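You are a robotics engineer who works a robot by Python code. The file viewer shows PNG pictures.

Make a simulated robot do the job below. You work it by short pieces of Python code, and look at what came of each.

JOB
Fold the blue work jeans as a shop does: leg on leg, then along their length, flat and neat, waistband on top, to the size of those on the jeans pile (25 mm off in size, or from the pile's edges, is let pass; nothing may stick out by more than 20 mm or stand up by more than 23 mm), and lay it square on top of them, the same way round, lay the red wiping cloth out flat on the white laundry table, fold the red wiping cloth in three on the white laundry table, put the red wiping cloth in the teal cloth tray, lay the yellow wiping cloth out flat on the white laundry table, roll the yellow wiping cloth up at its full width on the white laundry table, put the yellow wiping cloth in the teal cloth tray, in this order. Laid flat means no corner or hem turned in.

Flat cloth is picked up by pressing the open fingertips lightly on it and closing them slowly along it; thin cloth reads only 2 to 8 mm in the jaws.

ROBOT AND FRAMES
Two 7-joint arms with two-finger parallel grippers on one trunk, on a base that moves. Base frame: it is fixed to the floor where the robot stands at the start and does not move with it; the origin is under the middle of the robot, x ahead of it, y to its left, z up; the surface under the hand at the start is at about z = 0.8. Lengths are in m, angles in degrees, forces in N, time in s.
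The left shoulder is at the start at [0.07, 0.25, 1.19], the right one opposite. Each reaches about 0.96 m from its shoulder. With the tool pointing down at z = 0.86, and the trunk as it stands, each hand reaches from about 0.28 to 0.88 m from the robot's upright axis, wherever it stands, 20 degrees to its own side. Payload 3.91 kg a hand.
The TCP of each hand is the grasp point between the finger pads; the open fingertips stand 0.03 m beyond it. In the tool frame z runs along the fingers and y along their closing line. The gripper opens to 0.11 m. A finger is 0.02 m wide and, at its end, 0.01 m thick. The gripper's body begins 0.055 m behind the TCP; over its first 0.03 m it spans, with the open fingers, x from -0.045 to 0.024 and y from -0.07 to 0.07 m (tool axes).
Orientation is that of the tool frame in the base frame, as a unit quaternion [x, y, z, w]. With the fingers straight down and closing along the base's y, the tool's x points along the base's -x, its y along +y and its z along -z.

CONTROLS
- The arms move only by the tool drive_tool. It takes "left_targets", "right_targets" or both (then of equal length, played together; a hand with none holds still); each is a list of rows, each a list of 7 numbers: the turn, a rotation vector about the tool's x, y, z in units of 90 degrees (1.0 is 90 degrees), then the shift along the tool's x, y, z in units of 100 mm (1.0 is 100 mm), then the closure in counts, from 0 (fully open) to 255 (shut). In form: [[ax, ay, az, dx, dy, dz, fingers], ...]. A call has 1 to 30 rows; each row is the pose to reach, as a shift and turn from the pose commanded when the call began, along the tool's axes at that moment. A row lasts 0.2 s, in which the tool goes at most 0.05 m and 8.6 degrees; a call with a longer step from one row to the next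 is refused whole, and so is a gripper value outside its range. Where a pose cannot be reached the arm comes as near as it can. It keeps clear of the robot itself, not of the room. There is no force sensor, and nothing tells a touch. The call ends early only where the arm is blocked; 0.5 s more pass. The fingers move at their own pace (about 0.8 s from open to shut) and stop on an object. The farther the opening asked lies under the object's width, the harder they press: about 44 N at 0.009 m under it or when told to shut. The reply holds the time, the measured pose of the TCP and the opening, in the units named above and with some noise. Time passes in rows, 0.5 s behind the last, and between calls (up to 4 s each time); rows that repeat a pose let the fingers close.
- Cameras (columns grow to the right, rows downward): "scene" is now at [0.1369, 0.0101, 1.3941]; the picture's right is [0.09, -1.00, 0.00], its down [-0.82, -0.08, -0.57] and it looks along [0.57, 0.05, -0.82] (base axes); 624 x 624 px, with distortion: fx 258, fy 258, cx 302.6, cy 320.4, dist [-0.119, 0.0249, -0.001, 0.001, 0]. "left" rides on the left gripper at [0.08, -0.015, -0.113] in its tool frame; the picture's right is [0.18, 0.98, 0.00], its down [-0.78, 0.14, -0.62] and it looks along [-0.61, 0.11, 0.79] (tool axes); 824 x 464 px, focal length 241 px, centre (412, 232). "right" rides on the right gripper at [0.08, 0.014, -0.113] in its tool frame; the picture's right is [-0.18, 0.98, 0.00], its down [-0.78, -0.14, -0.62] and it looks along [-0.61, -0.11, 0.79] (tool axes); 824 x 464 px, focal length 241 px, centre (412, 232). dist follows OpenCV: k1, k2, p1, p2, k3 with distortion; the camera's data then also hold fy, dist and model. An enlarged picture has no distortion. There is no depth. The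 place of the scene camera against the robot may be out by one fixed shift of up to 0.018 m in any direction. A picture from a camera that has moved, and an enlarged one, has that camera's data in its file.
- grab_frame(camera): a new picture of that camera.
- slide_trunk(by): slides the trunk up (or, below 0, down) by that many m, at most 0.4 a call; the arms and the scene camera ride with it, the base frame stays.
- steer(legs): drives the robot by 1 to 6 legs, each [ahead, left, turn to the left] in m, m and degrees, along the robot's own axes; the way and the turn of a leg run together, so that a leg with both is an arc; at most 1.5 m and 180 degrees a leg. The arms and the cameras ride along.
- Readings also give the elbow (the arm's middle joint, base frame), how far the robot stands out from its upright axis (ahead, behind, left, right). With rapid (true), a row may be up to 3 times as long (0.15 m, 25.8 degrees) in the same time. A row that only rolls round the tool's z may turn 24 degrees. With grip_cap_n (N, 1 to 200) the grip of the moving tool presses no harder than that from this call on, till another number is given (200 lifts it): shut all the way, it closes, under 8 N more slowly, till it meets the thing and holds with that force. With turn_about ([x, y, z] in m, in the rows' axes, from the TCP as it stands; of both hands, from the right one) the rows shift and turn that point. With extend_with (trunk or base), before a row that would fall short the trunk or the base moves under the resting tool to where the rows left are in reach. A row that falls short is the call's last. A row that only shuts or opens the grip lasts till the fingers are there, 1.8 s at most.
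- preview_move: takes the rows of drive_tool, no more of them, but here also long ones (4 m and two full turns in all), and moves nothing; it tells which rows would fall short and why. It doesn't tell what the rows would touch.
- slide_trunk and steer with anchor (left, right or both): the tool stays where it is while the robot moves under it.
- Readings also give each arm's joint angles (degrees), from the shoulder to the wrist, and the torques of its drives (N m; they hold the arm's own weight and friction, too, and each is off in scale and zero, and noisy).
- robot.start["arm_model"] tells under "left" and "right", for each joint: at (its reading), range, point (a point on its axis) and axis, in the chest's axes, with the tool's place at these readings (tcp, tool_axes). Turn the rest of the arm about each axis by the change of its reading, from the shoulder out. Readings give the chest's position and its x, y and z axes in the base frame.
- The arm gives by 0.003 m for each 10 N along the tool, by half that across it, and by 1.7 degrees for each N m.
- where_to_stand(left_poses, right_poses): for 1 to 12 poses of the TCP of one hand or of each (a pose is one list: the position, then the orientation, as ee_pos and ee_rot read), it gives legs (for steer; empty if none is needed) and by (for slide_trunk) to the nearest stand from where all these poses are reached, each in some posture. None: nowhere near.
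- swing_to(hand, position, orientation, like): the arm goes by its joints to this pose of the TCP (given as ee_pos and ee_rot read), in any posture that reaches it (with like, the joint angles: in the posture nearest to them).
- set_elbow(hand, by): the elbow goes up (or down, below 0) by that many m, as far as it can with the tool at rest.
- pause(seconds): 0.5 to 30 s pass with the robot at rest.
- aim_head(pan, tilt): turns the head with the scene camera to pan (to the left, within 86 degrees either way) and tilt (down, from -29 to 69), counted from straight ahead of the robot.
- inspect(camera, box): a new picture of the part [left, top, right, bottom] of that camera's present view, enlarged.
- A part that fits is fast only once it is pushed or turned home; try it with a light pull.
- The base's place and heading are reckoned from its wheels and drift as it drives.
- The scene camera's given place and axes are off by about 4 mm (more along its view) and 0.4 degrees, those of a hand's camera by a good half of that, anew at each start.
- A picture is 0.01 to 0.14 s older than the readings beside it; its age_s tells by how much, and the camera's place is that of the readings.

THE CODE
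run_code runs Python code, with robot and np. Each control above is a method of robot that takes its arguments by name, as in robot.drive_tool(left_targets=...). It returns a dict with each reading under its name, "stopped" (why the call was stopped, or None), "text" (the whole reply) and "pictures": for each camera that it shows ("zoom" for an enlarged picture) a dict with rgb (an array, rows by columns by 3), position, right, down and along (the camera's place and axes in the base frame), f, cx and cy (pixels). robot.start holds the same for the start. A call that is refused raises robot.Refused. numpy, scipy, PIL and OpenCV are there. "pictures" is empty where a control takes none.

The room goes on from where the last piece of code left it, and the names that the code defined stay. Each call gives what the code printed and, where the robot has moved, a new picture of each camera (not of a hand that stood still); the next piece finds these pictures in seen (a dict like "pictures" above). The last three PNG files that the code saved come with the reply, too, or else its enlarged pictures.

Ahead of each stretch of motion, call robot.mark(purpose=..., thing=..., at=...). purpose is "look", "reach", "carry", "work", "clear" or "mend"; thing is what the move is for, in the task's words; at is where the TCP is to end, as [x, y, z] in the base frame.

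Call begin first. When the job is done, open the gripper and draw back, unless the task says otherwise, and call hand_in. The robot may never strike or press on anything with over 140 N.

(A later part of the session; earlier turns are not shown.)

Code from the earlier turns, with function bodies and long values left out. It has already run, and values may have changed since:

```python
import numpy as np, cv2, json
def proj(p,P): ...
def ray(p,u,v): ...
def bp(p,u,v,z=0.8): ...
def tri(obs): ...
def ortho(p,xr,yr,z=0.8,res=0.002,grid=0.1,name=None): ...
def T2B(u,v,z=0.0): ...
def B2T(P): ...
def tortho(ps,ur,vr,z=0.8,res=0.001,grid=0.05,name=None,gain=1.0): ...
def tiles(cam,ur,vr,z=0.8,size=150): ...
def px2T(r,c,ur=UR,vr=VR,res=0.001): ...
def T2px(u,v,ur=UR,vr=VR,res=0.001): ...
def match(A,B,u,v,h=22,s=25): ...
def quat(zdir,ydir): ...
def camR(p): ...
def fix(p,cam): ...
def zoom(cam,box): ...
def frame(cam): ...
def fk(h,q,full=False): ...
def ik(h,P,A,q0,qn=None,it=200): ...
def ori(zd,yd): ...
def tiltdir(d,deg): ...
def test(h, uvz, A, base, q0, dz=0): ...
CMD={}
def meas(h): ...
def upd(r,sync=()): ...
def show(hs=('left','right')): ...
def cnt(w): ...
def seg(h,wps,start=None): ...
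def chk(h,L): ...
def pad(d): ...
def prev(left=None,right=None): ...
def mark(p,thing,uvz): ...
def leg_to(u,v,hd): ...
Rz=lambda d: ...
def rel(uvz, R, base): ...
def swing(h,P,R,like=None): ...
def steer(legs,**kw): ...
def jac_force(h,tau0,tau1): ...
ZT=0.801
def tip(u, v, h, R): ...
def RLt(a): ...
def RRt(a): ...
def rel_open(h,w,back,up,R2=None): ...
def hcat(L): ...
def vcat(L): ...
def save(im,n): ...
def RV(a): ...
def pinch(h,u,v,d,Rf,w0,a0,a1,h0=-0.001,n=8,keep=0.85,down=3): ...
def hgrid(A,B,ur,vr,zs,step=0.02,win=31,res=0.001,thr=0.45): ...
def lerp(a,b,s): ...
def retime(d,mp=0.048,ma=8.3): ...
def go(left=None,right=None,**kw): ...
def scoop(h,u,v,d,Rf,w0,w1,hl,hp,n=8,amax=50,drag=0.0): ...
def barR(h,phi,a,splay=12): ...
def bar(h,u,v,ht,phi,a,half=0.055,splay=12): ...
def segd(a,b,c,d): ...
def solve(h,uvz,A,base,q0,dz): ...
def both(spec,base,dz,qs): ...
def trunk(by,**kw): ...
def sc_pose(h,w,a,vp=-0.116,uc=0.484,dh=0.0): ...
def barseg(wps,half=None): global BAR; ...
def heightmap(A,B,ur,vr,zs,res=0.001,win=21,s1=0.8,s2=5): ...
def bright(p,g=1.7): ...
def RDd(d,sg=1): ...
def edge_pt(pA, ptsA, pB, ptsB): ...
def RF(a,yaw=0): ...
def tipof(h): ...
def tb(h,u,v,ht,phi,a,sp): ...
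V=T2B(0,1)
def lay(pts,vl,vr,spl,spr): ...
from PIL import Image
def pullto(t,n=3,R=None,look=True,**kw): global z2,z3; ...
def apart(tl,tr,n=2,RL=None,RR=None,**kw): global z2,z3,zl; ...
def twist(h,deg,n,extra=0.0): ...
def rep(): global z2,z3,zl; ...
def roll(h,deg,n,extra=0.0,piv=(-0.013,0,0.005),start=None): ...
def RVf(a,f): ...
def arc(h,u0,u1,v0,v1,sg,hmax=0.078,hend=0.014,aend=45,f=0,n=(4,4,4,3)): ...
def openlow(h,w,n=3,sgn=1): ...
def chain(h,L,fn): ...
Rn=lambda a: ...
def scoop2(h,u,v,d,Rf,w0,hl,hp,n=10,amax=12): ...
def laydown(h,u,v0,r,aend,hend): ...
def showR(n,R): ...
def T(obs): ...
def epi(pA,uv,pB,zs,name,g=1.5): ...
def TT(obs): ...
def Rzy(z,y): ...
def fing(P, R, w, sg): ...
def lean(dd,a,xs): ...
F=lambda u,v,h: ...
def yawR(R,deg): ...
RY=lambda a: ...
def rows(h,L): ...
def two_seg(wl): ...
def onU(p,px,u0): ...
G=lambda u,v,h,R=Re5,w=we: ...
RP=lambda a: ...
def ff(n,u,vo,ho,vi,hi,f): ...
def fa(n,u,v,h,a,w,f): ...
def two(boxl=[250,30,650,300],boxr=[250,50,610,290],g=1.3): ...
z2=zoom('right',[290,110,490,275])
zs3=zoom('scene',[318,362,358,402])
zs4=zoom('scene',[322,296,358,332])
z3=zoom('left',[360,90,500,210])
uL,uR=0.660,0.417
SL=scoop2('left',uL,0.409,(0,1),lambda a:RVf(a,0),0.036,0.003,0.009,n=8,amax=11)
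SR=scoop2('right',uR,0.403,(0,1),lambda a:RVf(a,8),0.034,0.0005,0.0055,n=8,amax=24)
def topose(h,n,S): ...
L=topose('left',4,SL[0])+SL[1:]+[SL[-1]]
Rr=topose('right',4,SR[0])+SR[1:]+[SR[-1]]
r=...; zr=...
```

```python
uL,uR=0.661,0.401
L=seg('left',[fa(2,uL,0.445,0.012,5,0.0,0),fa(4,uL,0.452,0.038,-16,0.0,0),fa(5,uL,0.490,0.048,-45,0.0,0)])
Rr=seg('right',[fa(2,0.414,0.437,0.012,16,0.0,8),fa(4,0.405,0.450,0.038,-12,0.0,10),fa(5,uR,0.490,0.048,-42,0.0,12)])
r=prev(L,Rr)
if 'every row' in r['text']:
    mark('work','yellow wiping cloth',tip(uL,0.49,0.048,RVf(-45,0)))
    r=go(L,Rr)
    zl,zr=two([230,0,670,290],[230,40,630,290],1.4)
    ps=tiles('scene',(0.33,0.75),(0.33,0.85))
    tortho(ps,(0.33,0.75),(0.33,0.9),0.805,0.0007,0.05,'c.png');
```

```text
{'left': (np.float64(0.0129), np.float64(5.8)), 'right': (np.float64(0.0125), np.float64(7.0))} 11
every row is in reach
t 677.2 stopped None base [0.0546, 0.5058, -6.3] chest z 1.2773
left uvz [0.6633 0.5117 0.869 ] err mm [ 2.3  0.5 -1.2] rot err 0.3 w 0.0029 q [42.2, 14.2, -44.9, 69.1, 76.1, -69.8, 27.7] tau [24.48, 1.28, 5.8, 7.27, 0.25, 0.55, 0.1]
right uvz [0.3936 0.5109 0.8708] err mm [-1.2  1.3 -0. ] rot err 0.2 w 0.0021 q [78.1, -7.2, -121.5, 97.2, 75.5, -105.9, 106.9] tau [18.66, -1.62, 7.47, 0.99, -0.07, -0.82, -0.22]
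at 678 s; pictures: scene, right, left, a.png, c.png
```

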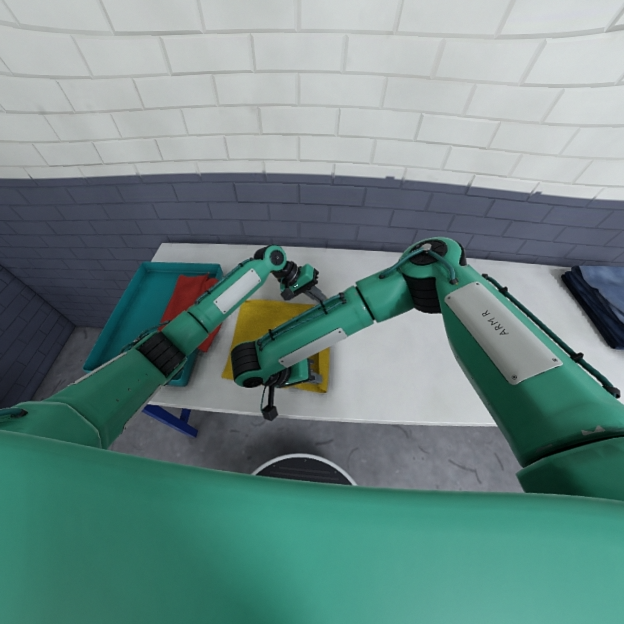

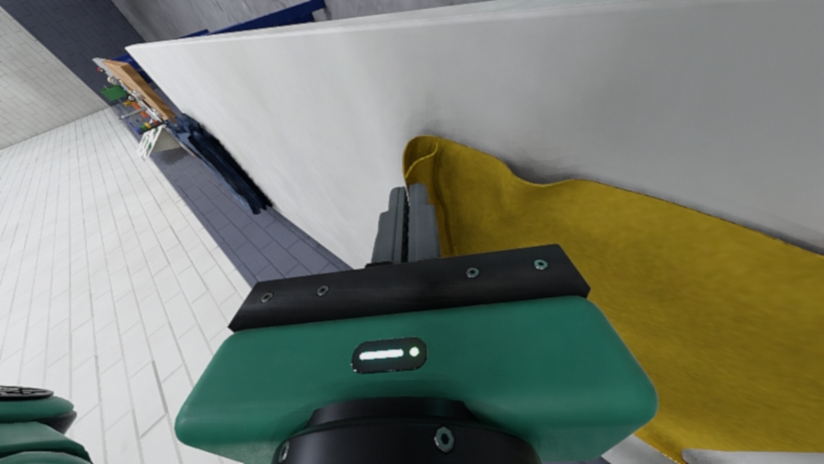

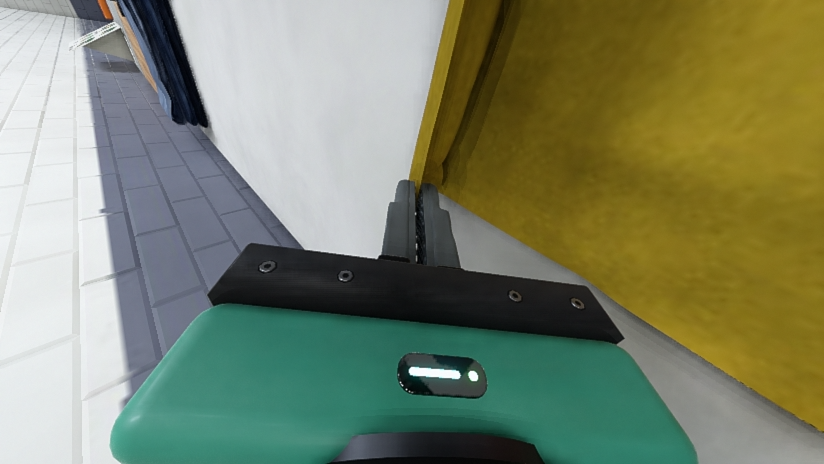

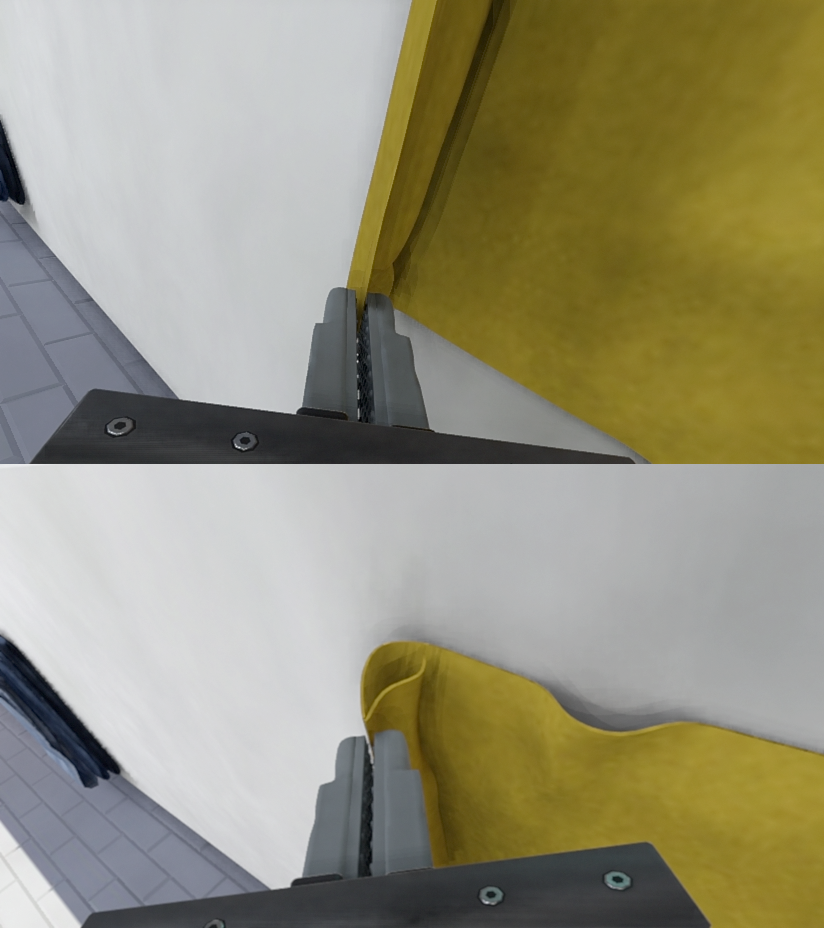

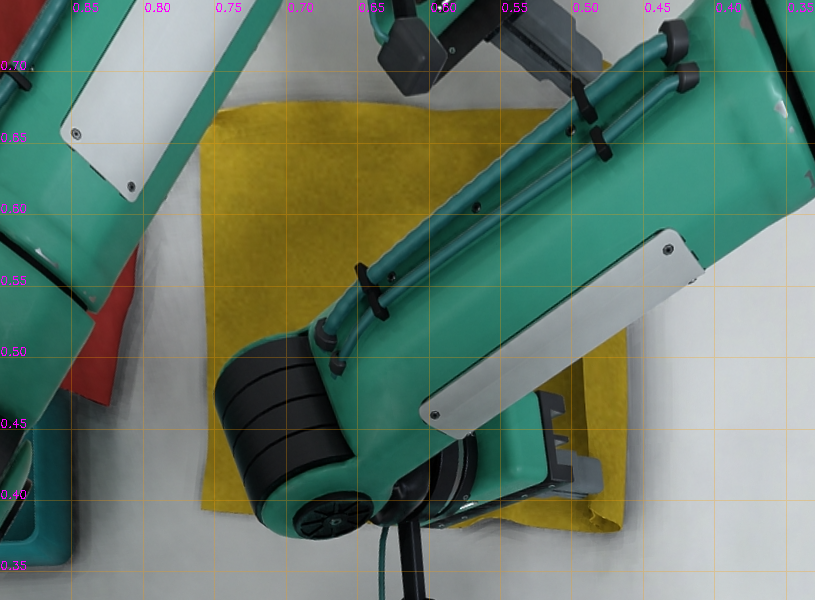

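```python
for (x,y) in [(492,3),(455,100),(425,190),(397,262)]:
    print('edge',(x,y),[np.round(B2T(bp(zl,x,y,ZT+h)),3) for h in (0.004,0.012,0.02)])
for (x,y) in [(437,3),(410,110),(380,220)]:
    print('ridge',(x,y),[np.round(B2T(bp(zl,x,y,ZT+h)),3) for h in (0.04,0.05,0.06)])
for (x,y) in [(411,3),(385,110),(360,220)]:
    print('sil',(x,y),[np.round(B2T(bp(zl,x,y,ZT+h)),3) for h in (0.02,0.03,0.04)])
z2=zoom('right',[370,120,490,200]);Image.fromarray(np.array(bright(z2,1.5))).save('a.png')
print('C',[ (u0,onU(zr,(425,658-464),u0)) for u0 in(0.385,0.39,0.395,0.40)])
print('base',[ (px,onU(zr,px,0.38)) for px in [(361,690-464),(385,643-464),(430,645-464),(540,685-464),(610,733-464),(680,722-464)]])
```

```text
edge (492, 3) [array([0.558, 0.487, 0.805]), array([0.559, 0.492, 0.813]), array([0.561, 0.497, 0.821])]
edge (455, 100) [array([0.586, 0.484, 0.805]), array([0.586, 0.489, 0.813]), array([0.586, 0.494, 0.821])]
edge (425, 190) [array([0.619, 0.481, 0.805]), array([0.617, 0.486, 0.813]), array([0.615, 0.492, 0.821])]
edge (397, 262) [array([0.654, 0.477, 0.805]), array([0.65 , 0.482, 0.813]), array([0.647, 0.487, 0.821])]
ridge (437, 3) [array([0.565, 0.492, 0.841]), array([0.567, 0.499, 0.851]), array([0.568, 0.507, 0.861])]
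ridge (410, 110) [array([0.591, 0.491, 0.841]), array([0.59 , 0.498, 0.851]), array([0.59 , 0.506, 0.861])]
ridge (380, 220) [array([0.626, 0.488, 0.841]), array([0.623, 0.496, 0.851]), array([0.619, 0.504, 0.861])]
sil (411, 3) [array([0.562, 0.466, 0.821]), array([0.564, 0.474, 0.831]), array([0.566, 0.482, 0.841])]
sil (385, 110) [array([0.594, 0.464, 0.821]), array([0.593, 0.472, 0.831]), array([0.592, 0.48 , 0.841])]
sil (360, 220) [array([0.637, 0.461, 0.821]), array([0.633, 0.47 , 0.831]), array([0.63 , 0.479, 0.841])]
C [(0.385, array([0.4852, 0.0089])), (0.39, array([0.4799, 0.0023])), (0.395, array([ 0.4745, -0.0042])), (0.4, array([ 0.4692, -0.0108]))]
base [((361, 226), array([0.4816, 0.0412])), ((385, 179), array([0.4695, 0.0131])), ((430, 181), array([0.487 , 0.0074])), ((540, 221), array([0.5339, 0.0133])), ((610, 269), array([0.5605, 0.0254])), ((680, 258), array([0.574 , 0.0131]))]
at 678 s; pictures: a.png
```

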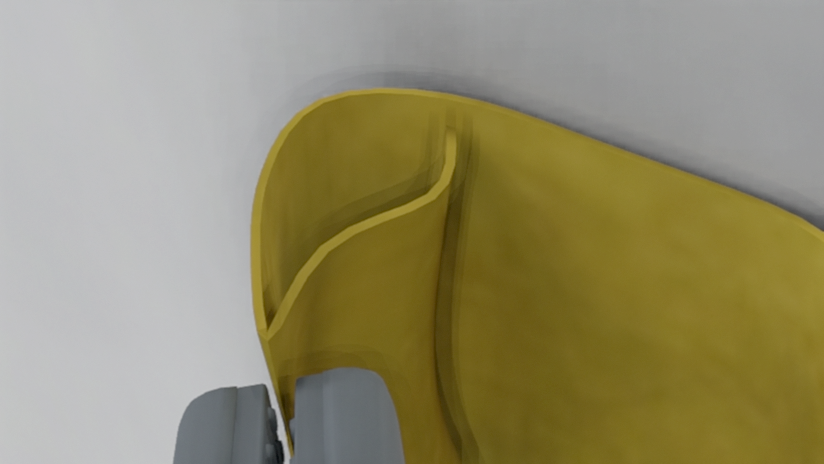

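```python
L=seg('left',[fa(3,uL,0.507,0.034,-47,0.0,0),fa(3,uL,0.518,0.018,-48,0.0,0),fa(2,uL,0.514,0.012,-48,0.0,0)])
Rr=seg('right',[fa(3,uR,0.507,0.034,-44,0.0,12),fa(3,uR,0.518,0.018,-45,0.0,12),fa(2,uR,0.514,0.013,-45,0.0,12)])
r=prev(L,Rr)
if 'every row' in r['text']:
    mark('work','yellow wiping cloth',tip(uL,0.514,0.012,RVf(-48,0)))
    r=go(L,Rr)
    zl,zr=two([230,0,670,290],[290,90,570,260],1.4)
```

```text
{'left': (np.float64(0.0082), np.float64(0.7)), 'right': (np.float64(0.0082), np.float64(0.7))} 8
every row is in reach
t 680.5 stopped None base [0.0546, 0.5058, -6.3] chest z 1.2765
left uvz [0.6615 0.5372 0.8329] err mm [ 0.5  0.9 -0.2] rot err 0.3 w 0.0029 q [39.5, 14.8, -42.7, 64.7, 79.4, -68.2, 19.5] tau [23.68, 1.37, 5.56, 7.83, 0.38, 0.47, 0.07]
right uvz [0.393  0.5357 0.834 ] err mm [-1.8  1.  -0.7] rot err 0.2 w 0.0021 q [73.8, -12.7, -124.6, 87.6, 75.1, -105.8, 104.4] tau [18.17, -2.49, 6.03, 0.91, -0.01, -0.83, -0.09]
at 681 s; pictures: scene, right, left, a.png
```

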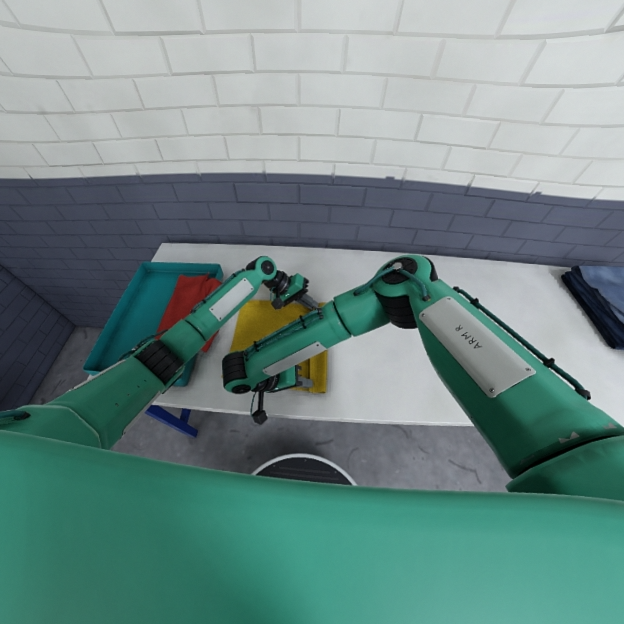

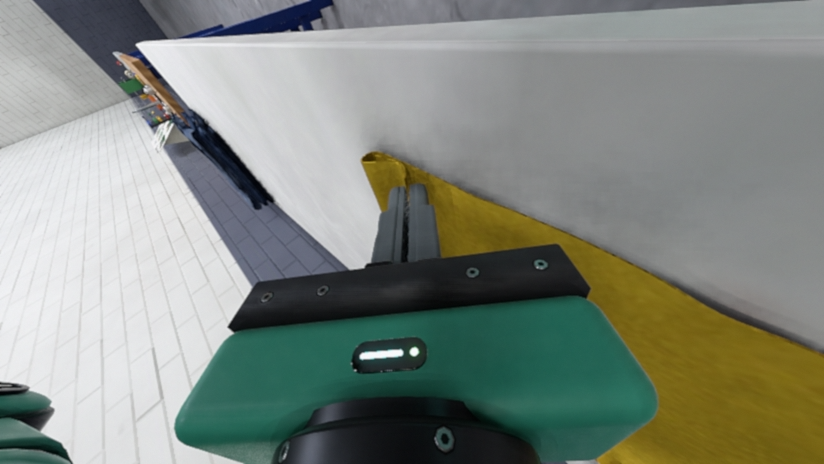

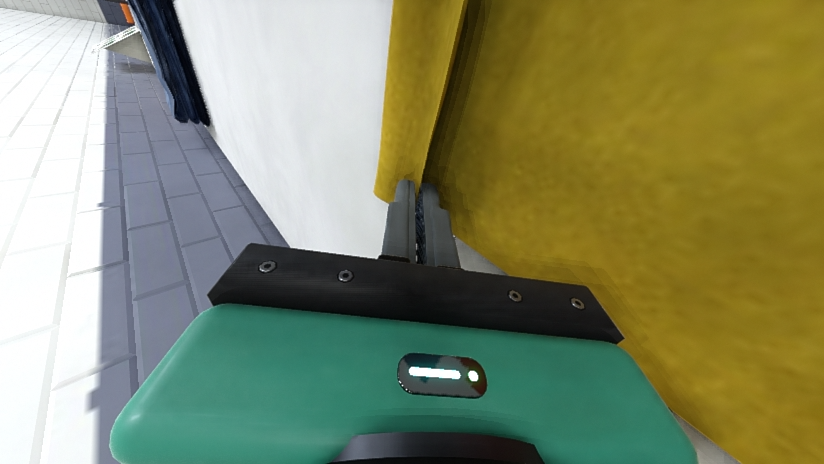

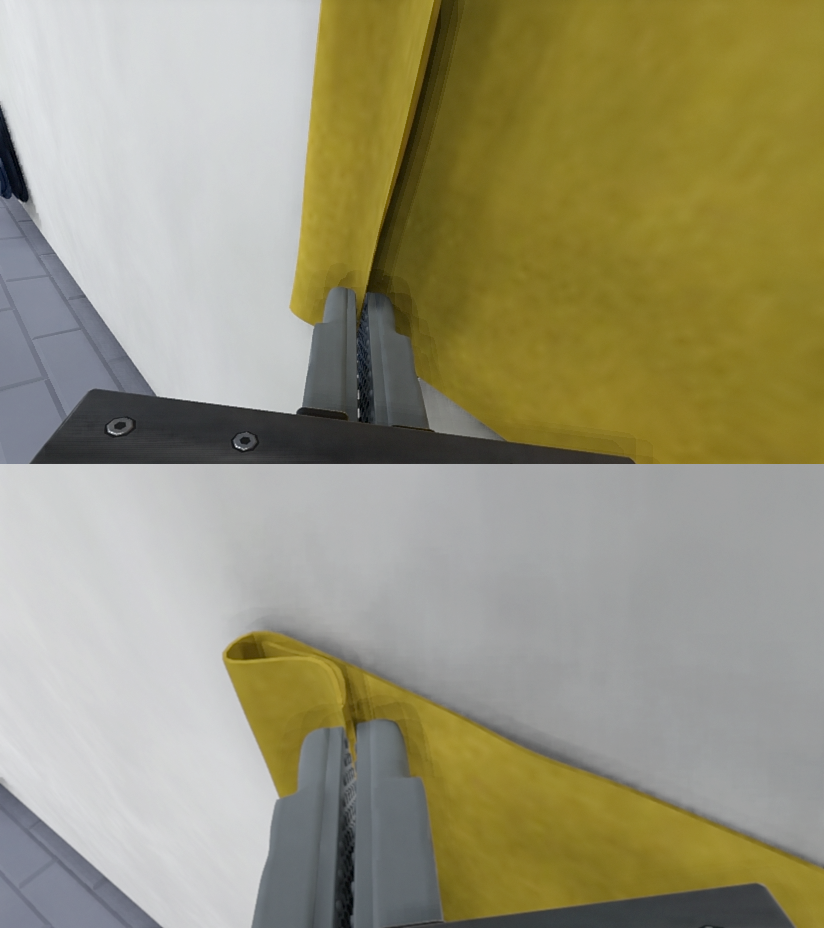

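```python
def release(h,u,f,vnext,wn=0.05,hn=0.055,un=None,fn=None):
    L=openlow(h,0.014,2)
    def rest():
        t=tipof(h);R=CMD[h][1];a=-np.degrees(np.arcsin(np.clip(-(R[:,2]@V),-1,1)))
        return seg(h,[(3,tip(t[0],t[1]+0.024,t[2]-ZT+0.006,R),R,0.018),fa(3,u,t[1]+0.018,hn-0.005,a*0.55,0.035,f),fa(4,un or u,vnext,hn,0,wn,f if fn is None else fn)])
    return chain(h,L,rest)
L=release('left',uL,0,0.48,un=0.655);Rr=release('right',uR,10,0.48,un=0.405)
r=prev(L,Rr)
if 'every row' in r['text']:
    mark('clear','yellow wiping cloth',tip(0.655,0.48,0.055,RVf(0,0)))
    r=go(L,Rr)
    zl,zr=two([270,0,650,260],[270,80,590,280],1.3)
    ps=tiles('scene',(0.33,0.75),(0.33,0.85))
    tortho(ps,(0.33,0.75),(0.33,0.9),0.81,0.0007,0.05,'c.png');
```

```text
{'left': (np.float64(0.0203), np.float64(7.2)), 'right': (np.float64(0.0197), np.float64(7.0))} 12
every row is in reach
t 683.6 stopped None base [0.0546, 0.5059, -6.3] chest z 1.2764
left uvz [0.6557 0.4809 0.8851] err mm [ 0.7  0.9 -0.9] rot err 0.1 w 0.0501 q [58.2, 3.9, -66.6, 64.3, 52.3, -92.5, 53.0] tau [25.94, -2.69, 7.07, 5.5, -0.16, 0.2, 0.02]
right uvz [0.398  0.4795 0.8846] err mm [-1.8 -0.5 -0.9] rot err 0.3 w 0.0493 q [79.0, 19.7, -114.5, 120.3, 55.7, -74.9, 109.2] tau [20.19, 0.67, 7.91, 1.3, -0.32, -0.42, -0.18]
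at 684 s; pictures: scene, right, left, a.png, c.png
```

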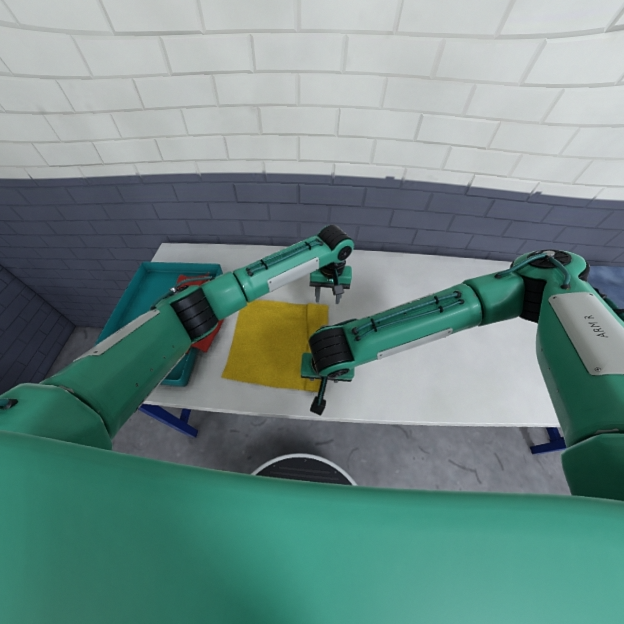

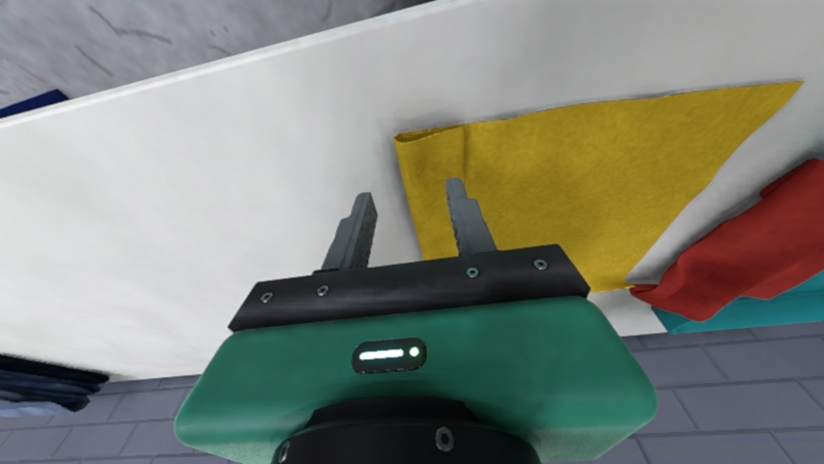

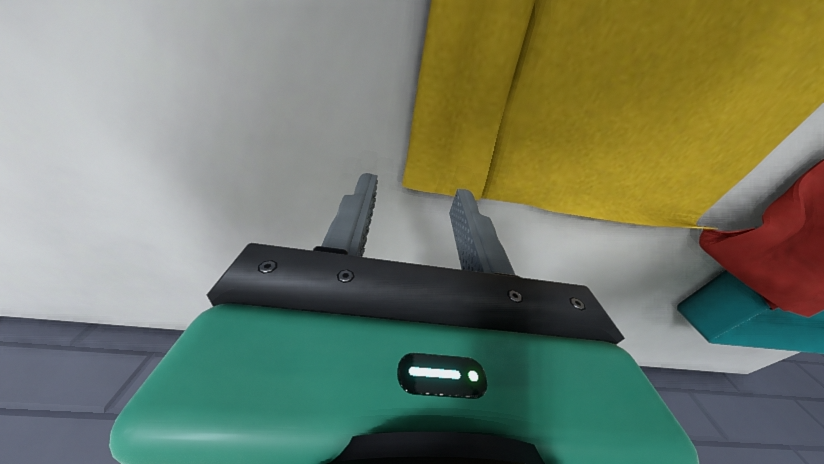

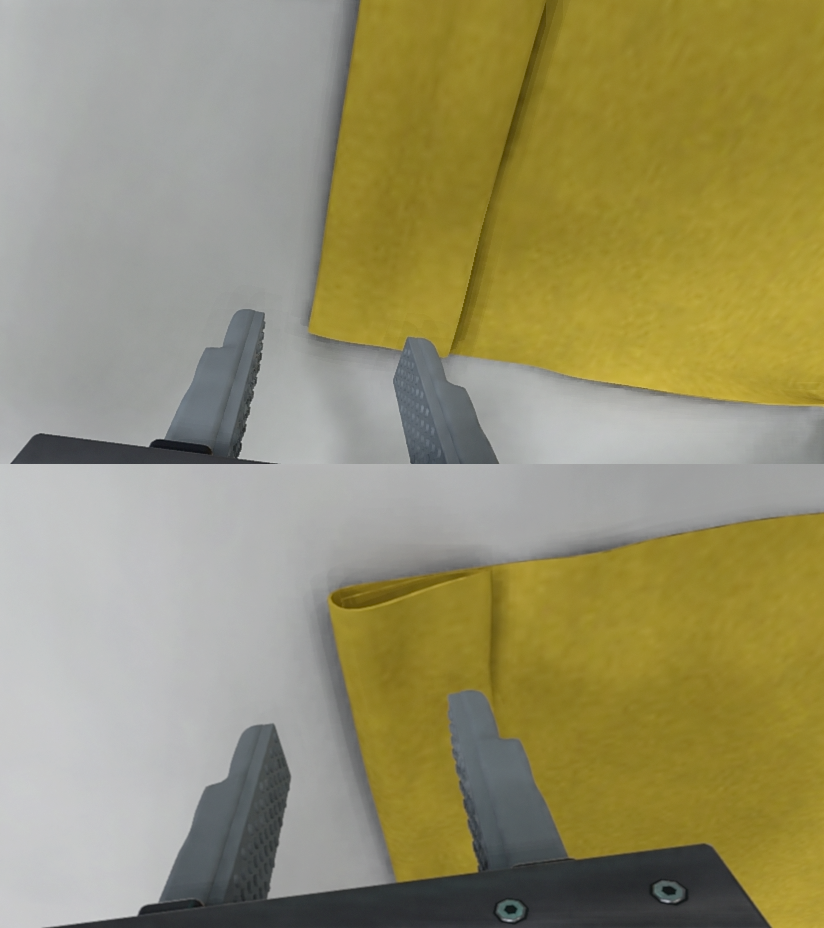

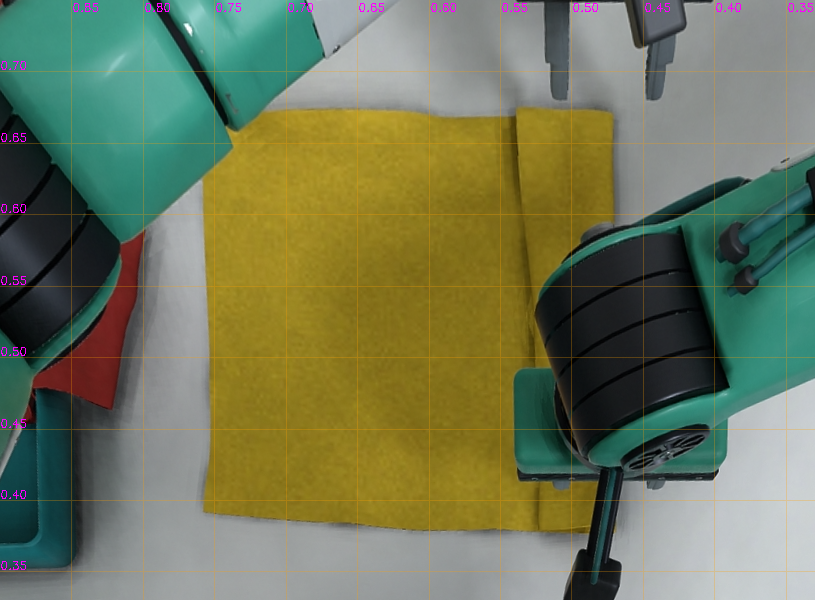

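```python
z2=zoom('right',[380,105,490,165]);Image.fromarray(np.array(bright(z2,1.3))).save('b.png')
pl=tiles('left',(0.5,0.70),(0.43,0.58),size=300);pr=tiles('right',(0.36,0.55),(0.43,0.58),size=300)
a=tortho(pl,(0.36,0.70),(0.43,0.60),0.808,0.0004,0.02,None,1.2)
b=tortho(pr,(0.36,0.70),(0.43,0.60),0.808,0.0004,0.02,None,1.2)
Image.fromarray(np.hstack([a,b])).save('a.png')
print([np.round(B2T(bp(zr,x,y-464,ZT+0.002)),3) for x,y in[(345,590),(490,567),(560,560)]])
for px in [(329,599),(345,609),(400,598),(450,583),(490,569)]: print(px,onU(zr,(px[0],px[1]-464),0.381))
```

```text
[array([0.383, 0.475, 0.803]), array([0.384, 0.523, 0.803]), array([0.386, 0.545, 0.803])]
(329, 599) [0.4702 0.0104]
(345, 609) [0.4754 0.0188]
(400, 598) [0.4926 0.0181]
(450, 583) [0.5084 0.0143]
(490, 569) [0.5214 0.0099]
at 684 s; pictures: b.png, a.png
```

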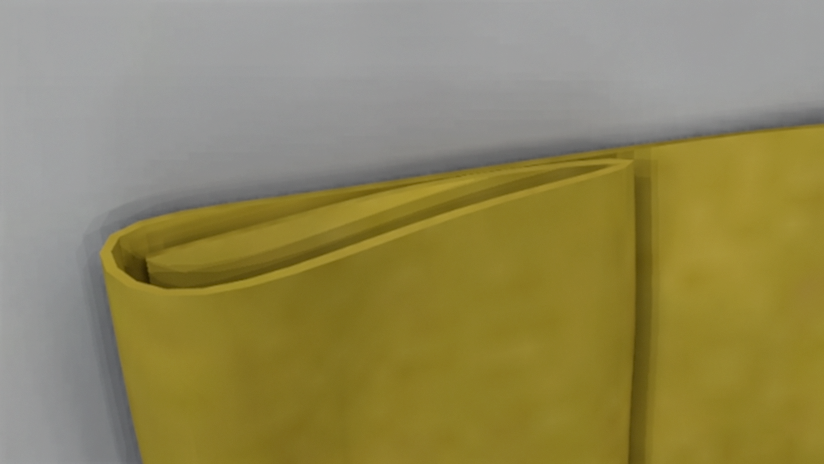

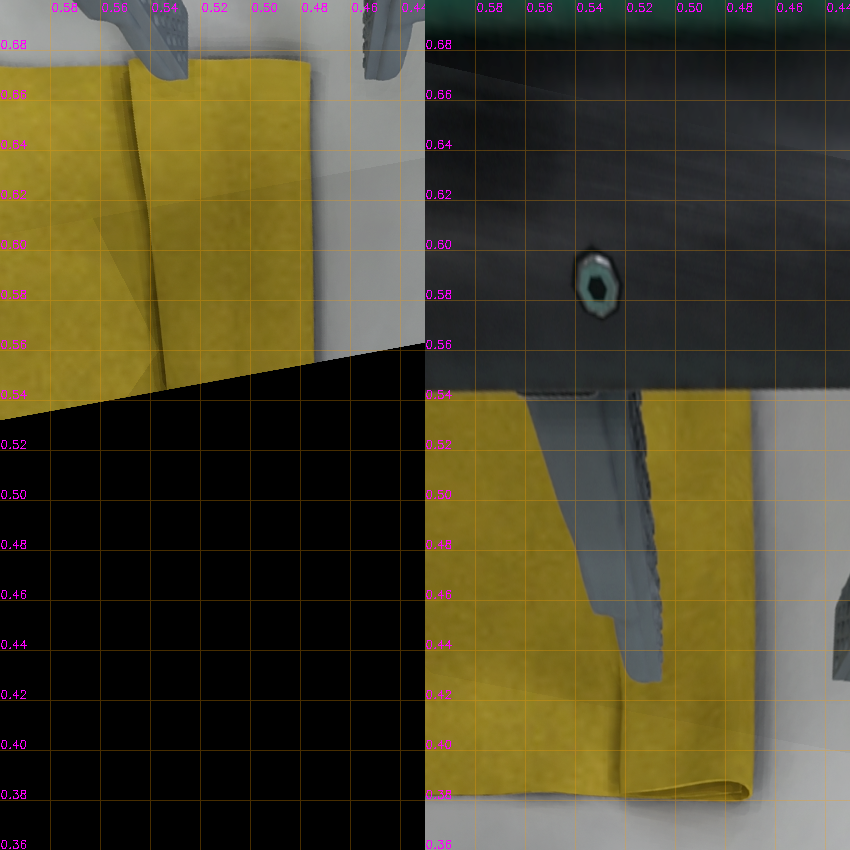

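```python
uL,uR=0.660,0.400
L=seg('left',[ff(4,uL,0.468,0.020,0.557,0.022,0),ff(2,uL,0.471,0.004,0.555,0.004,0),ff(5,uL,0.473,0.004,0.523,0.004,0),ff(2,uL,0.472,0.006,0.528,0.010,0),ff(2,uL,0.471,0.016,0.520,0.022,0)])
Rr=seg('right',[(6,None,None,None),ff(9,uR,0.464,0.020,0.503,0.024,8)])
r=prev(L,Rr)
if 'every row' in r['text']:
    mark('work','yellow wiping cloth',tip(uL,0.496,0.019,RVf(7,0)))
    r=go(L,Rr)
    zl,zr=two([290,40,610,260],[310,100,550,250],1.3)
    ps=tiles('scene',(0.33,0.75),(0.33,0.85))
    tortho(ps,(0.33,0.75),(0.33,0.9),0.81,0.0007,0.05,'c.png');
```

```text
{'left': (np.float64(0.0149), np.float64(2.0)), 'right': (np.float64(0.0058), np.float64(0.7))} 15
every row is in reach
t 687.8 stopped None base [0.0546, 0.5058, -6.3] chest z 1.2781
left uvz [0.6611 0.4919 0.8494] err mm [ 1.1  0.  -0.4] rot err 0.3 w 0.0492 q [57.6, 1.4, -69.4, 57.7, 48.1, -92.3, 51.4] tau [25.98, -3.27, 6.37, 5.67, -0.2, 0.04, 0.07]
right uvz [0.3951 0.4803 0.8521] err mm [-0.7 -0.1 -0.5] rot err 0.4 w 0.0392 q [74.7, 22.6, -115.4, 118.5, 51.0, -67.2, 107.9] tau [19.0, 0.69, 7.03, 1.93, -0.39, -0.25, -0.16]
at 688 s; pictures: scene, right, left, a.png, c.png
```

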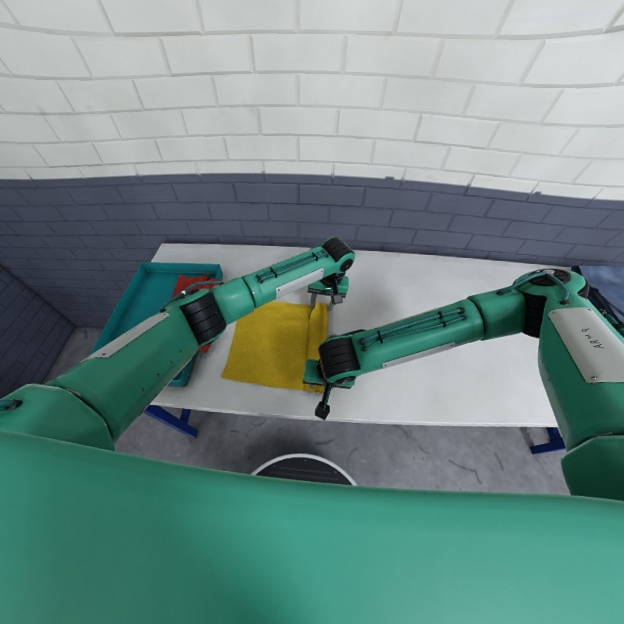

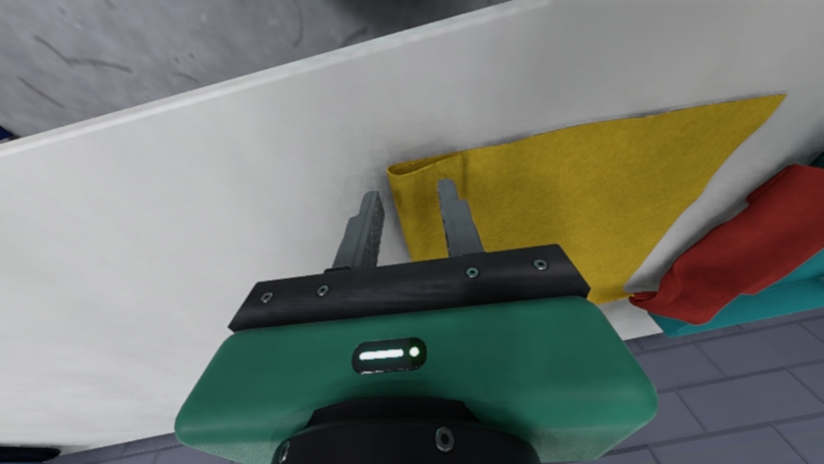

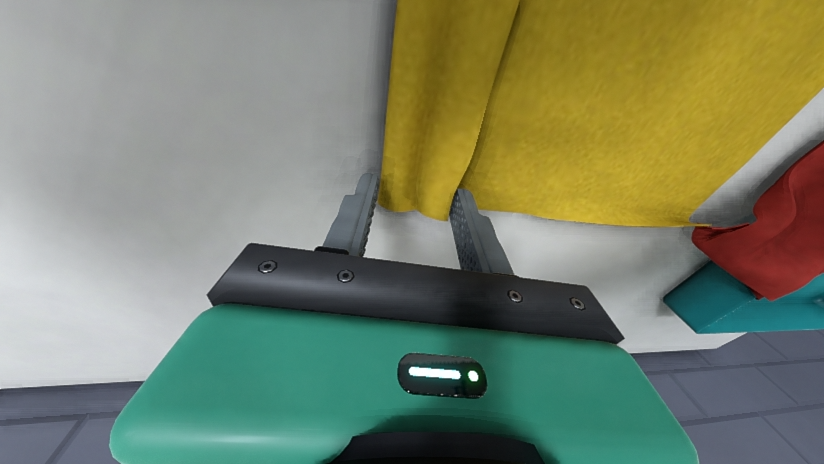

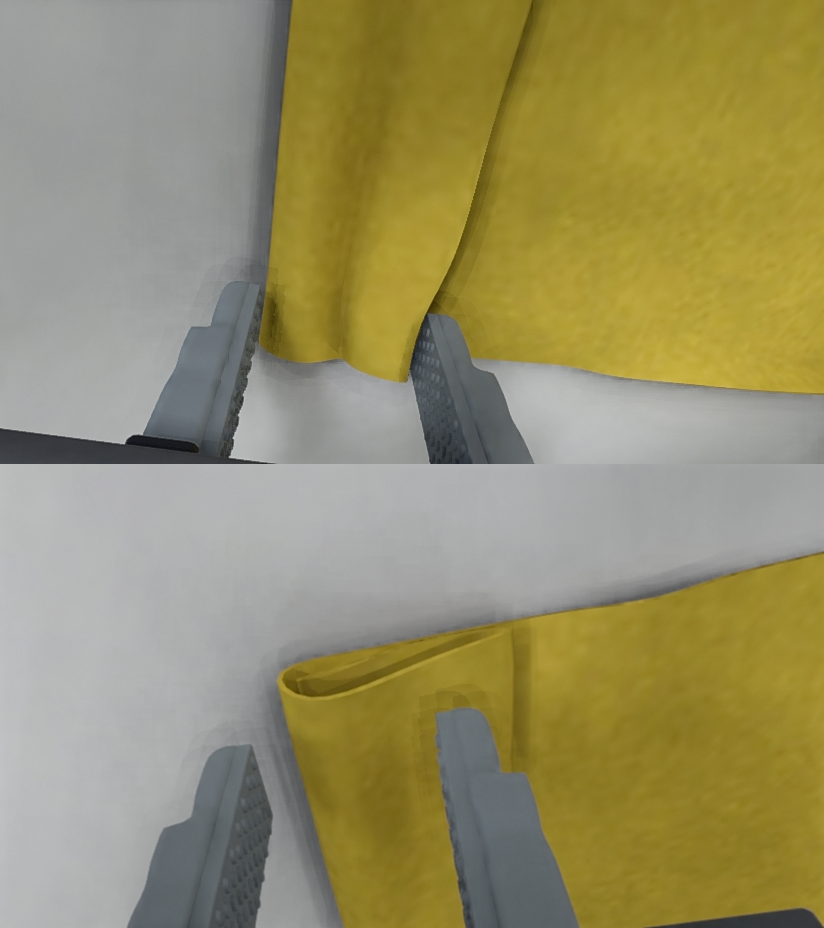

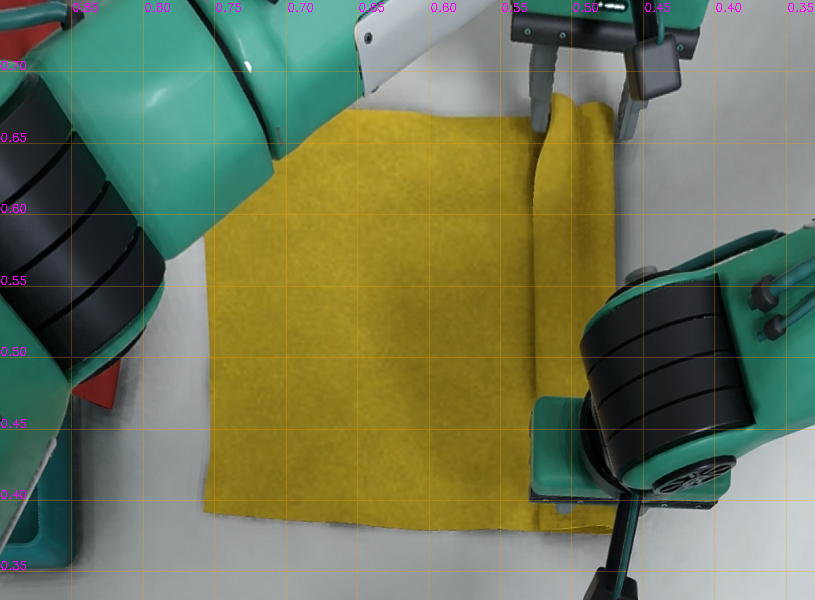

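```python
L=seg('left',[ff(2,uL,0.469,0.022,0.536,0.032,0),ff(3,uL,0.468,0.028,0.503,0.034,0),ff(3,uL,0.470,0.007,0.499,0.010,0),fa(5,uL,0.479,0.010,2,0.0,0),(2,None,None,0.0)])
Rr=seg('right',[(4,None,None,None),ff(4,uR,0.466,0.008,0.497,0.011,8),fa(5,uR,0.477,0.011,2,0.0,8),(2,None,None,0.0)])
r=prev(L,Rr)
if 'every row' in r['text']:
    mark('reach','yellow wiping cloth',tip(uL,0.479,0.010,RVf(2,0)))
    r=go(L,Rr)
    zl,zr=two([290,40,610,260],[310,100,550,250],1.3)
    ps=tiles('scene',(0.33,0.75),(0.33,0.85))
    tortho(ps,(0.33,0.75),(0.33,0.9),0.81,0.0007,0.05,'c.png');
```

```text
{'left': (np.float64(0.0107), np.float64(1.3)), 'right': (np.float64(0.0043), np.float64(0.7))} 15
every row is in reach
t 690.8 stopped None base [0.0546, 0.5058, -6.3] chest z 1.2795
left uvz [0.6616 0.4786 0.8406] err mm [ 1.6  0.6 -0.4] rot err 0.2 w 0.0022 q [56.7, 1.1, -68.6, 56.6, 49.9, -88.3, 50.5] tau [25.82, -3.12, 5.92, 5.4, -0.24, 0.09, 0.09]
right uvz [0.3939 0.4763 0.8419] err mm [-1.9  0.3  0.2] rot err 0.1 w 0.0022 q [74.2, 20.5, -116.3, 116.5, 52.0, -70.3, 107.6] tau [20.34, 1.36, 7.08, 2.18, -0.29, -0.19, -0.2]
at 691 s; pictures: scene, right, left, a.png, c.png
```

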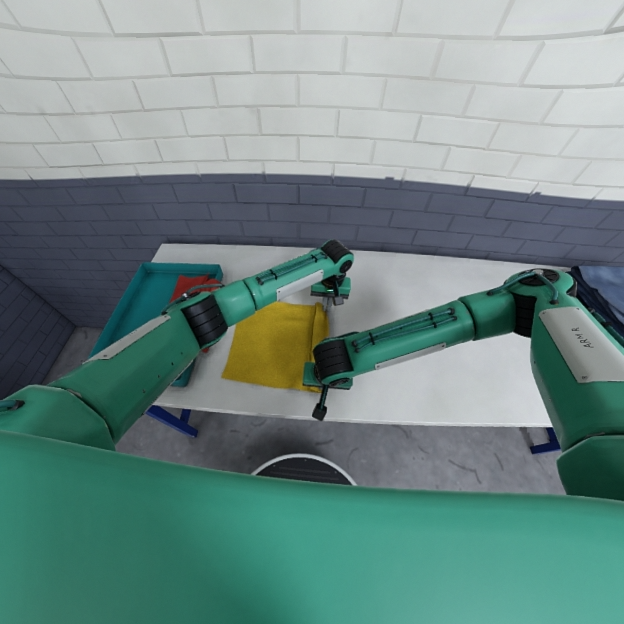

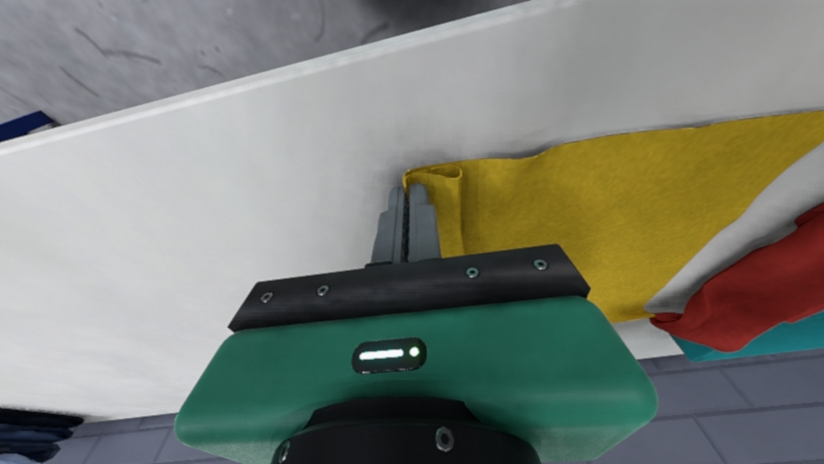

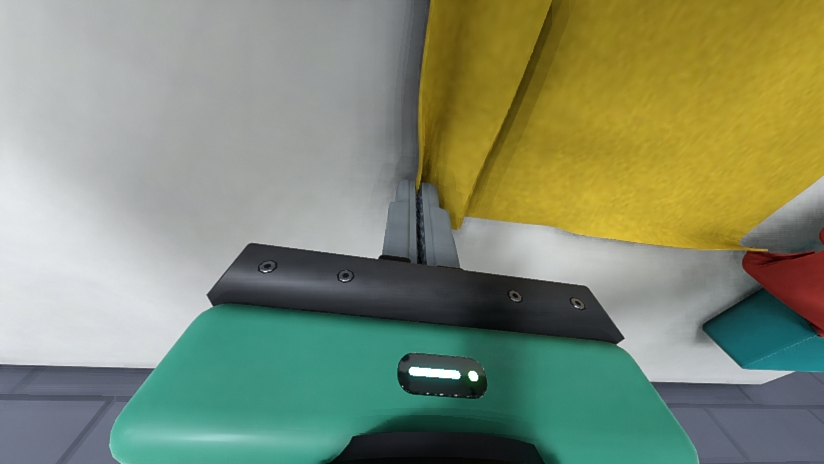

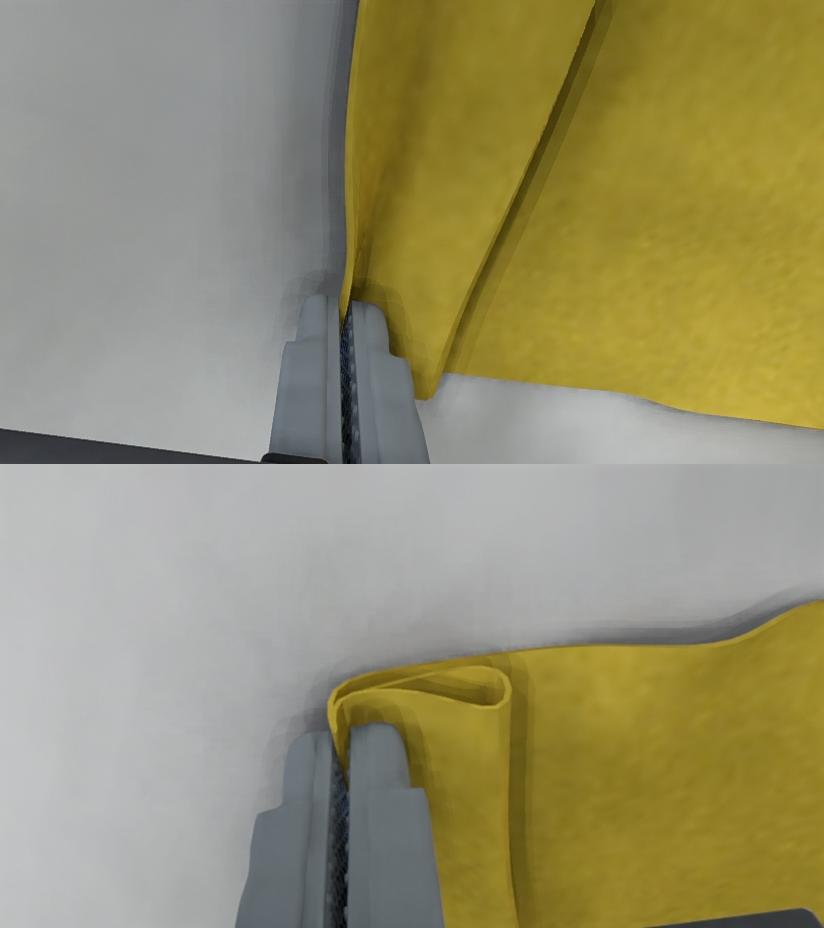

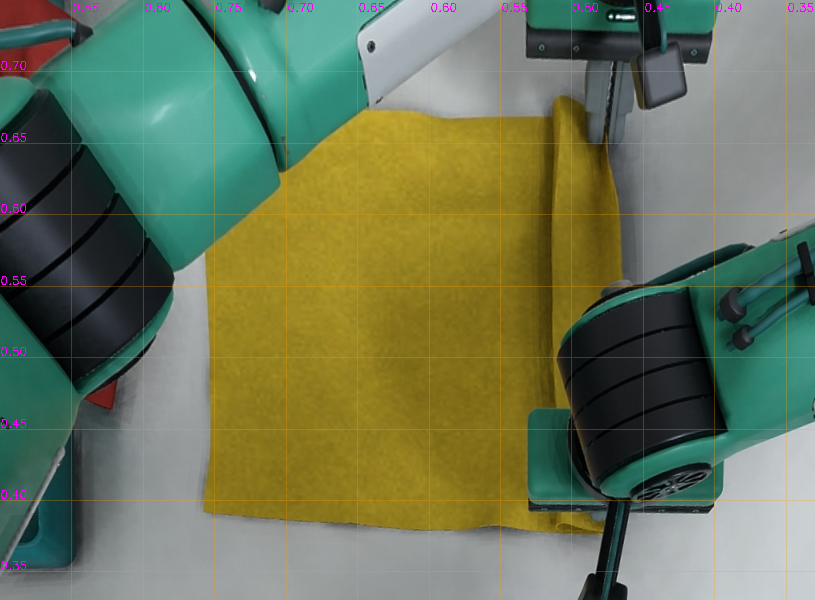

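```python
uL,uR=0.661,0.399
def flip(h,u,f,v0,v1,H,hend,aend):
    d=v1-v0
    return seg(h,[fa(3,u,v0+0.14*d,0.012+0.68*(H-0.012),aend*0.3,0.0,f),fa(3,u,v0+0.52*d,H,aend*0.72,0.0,f),fa(3,u,v0+0.92*d,hend+0.5*(H-hend),aend*0.96,0.0,f),fa(2,u,v1,hend,aend,0.0,f)])
L=flip('left',uL,0,0.479,0.557,0.044,0.016,-45);Rr=flip('right',uR,10,0.477,0.557,0.044,0.017,-42)
r=prev(L,Rr)
if 'every row' in r['text']:
    mark('work','yellow wiping cloth',tip(uL,0.557,0.016,RVf(-45,0)))
    r=go(L,Rr)
    zl,zr=two([230,0,670,290],[310,100,550,250],1.3)
    ps=tiles('scene',(0.33,0.75),(0.33,0.85))
    tortho(ps,(0.33,0.75),(0.33,0.9),0.81,0.0007,0.05,'c.png');
```

```text
{'left': (np.float64(0.015), np.float64(6.3)), 'right': (np.float64(0.015), np.float64(5.9))} 11
every row is in reach
t 694.1 stopped None base [0.0546, 0.5058, -6.3] chest z 1.2802
left uvz [0.6614 0.5783 0.8364] err mm [ 0.4  0.1 -1.8] rot err 0.3 w 0.0022 q [39.9, 19.5, -43.8, 67.5, 80.3, -69.5, 20.3] tau [23.47, 2.93, 5.47, 6.89, 0.29, 0.47, 0.1]
right uvz [0.392  0.5768 0.8395] err mm [-1.8  0.1 -0.5] rot err 0.4 w 0.0023 q [72.6, -15.9, -121.4, 82.7, 75.9, -105.4, 102.7] tau [19.31, -3.12, 6.97, 0.31, -0.21, -1.03, -0.22]
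at 694 s; pictures: scene, right, left, a.png, c.png
```

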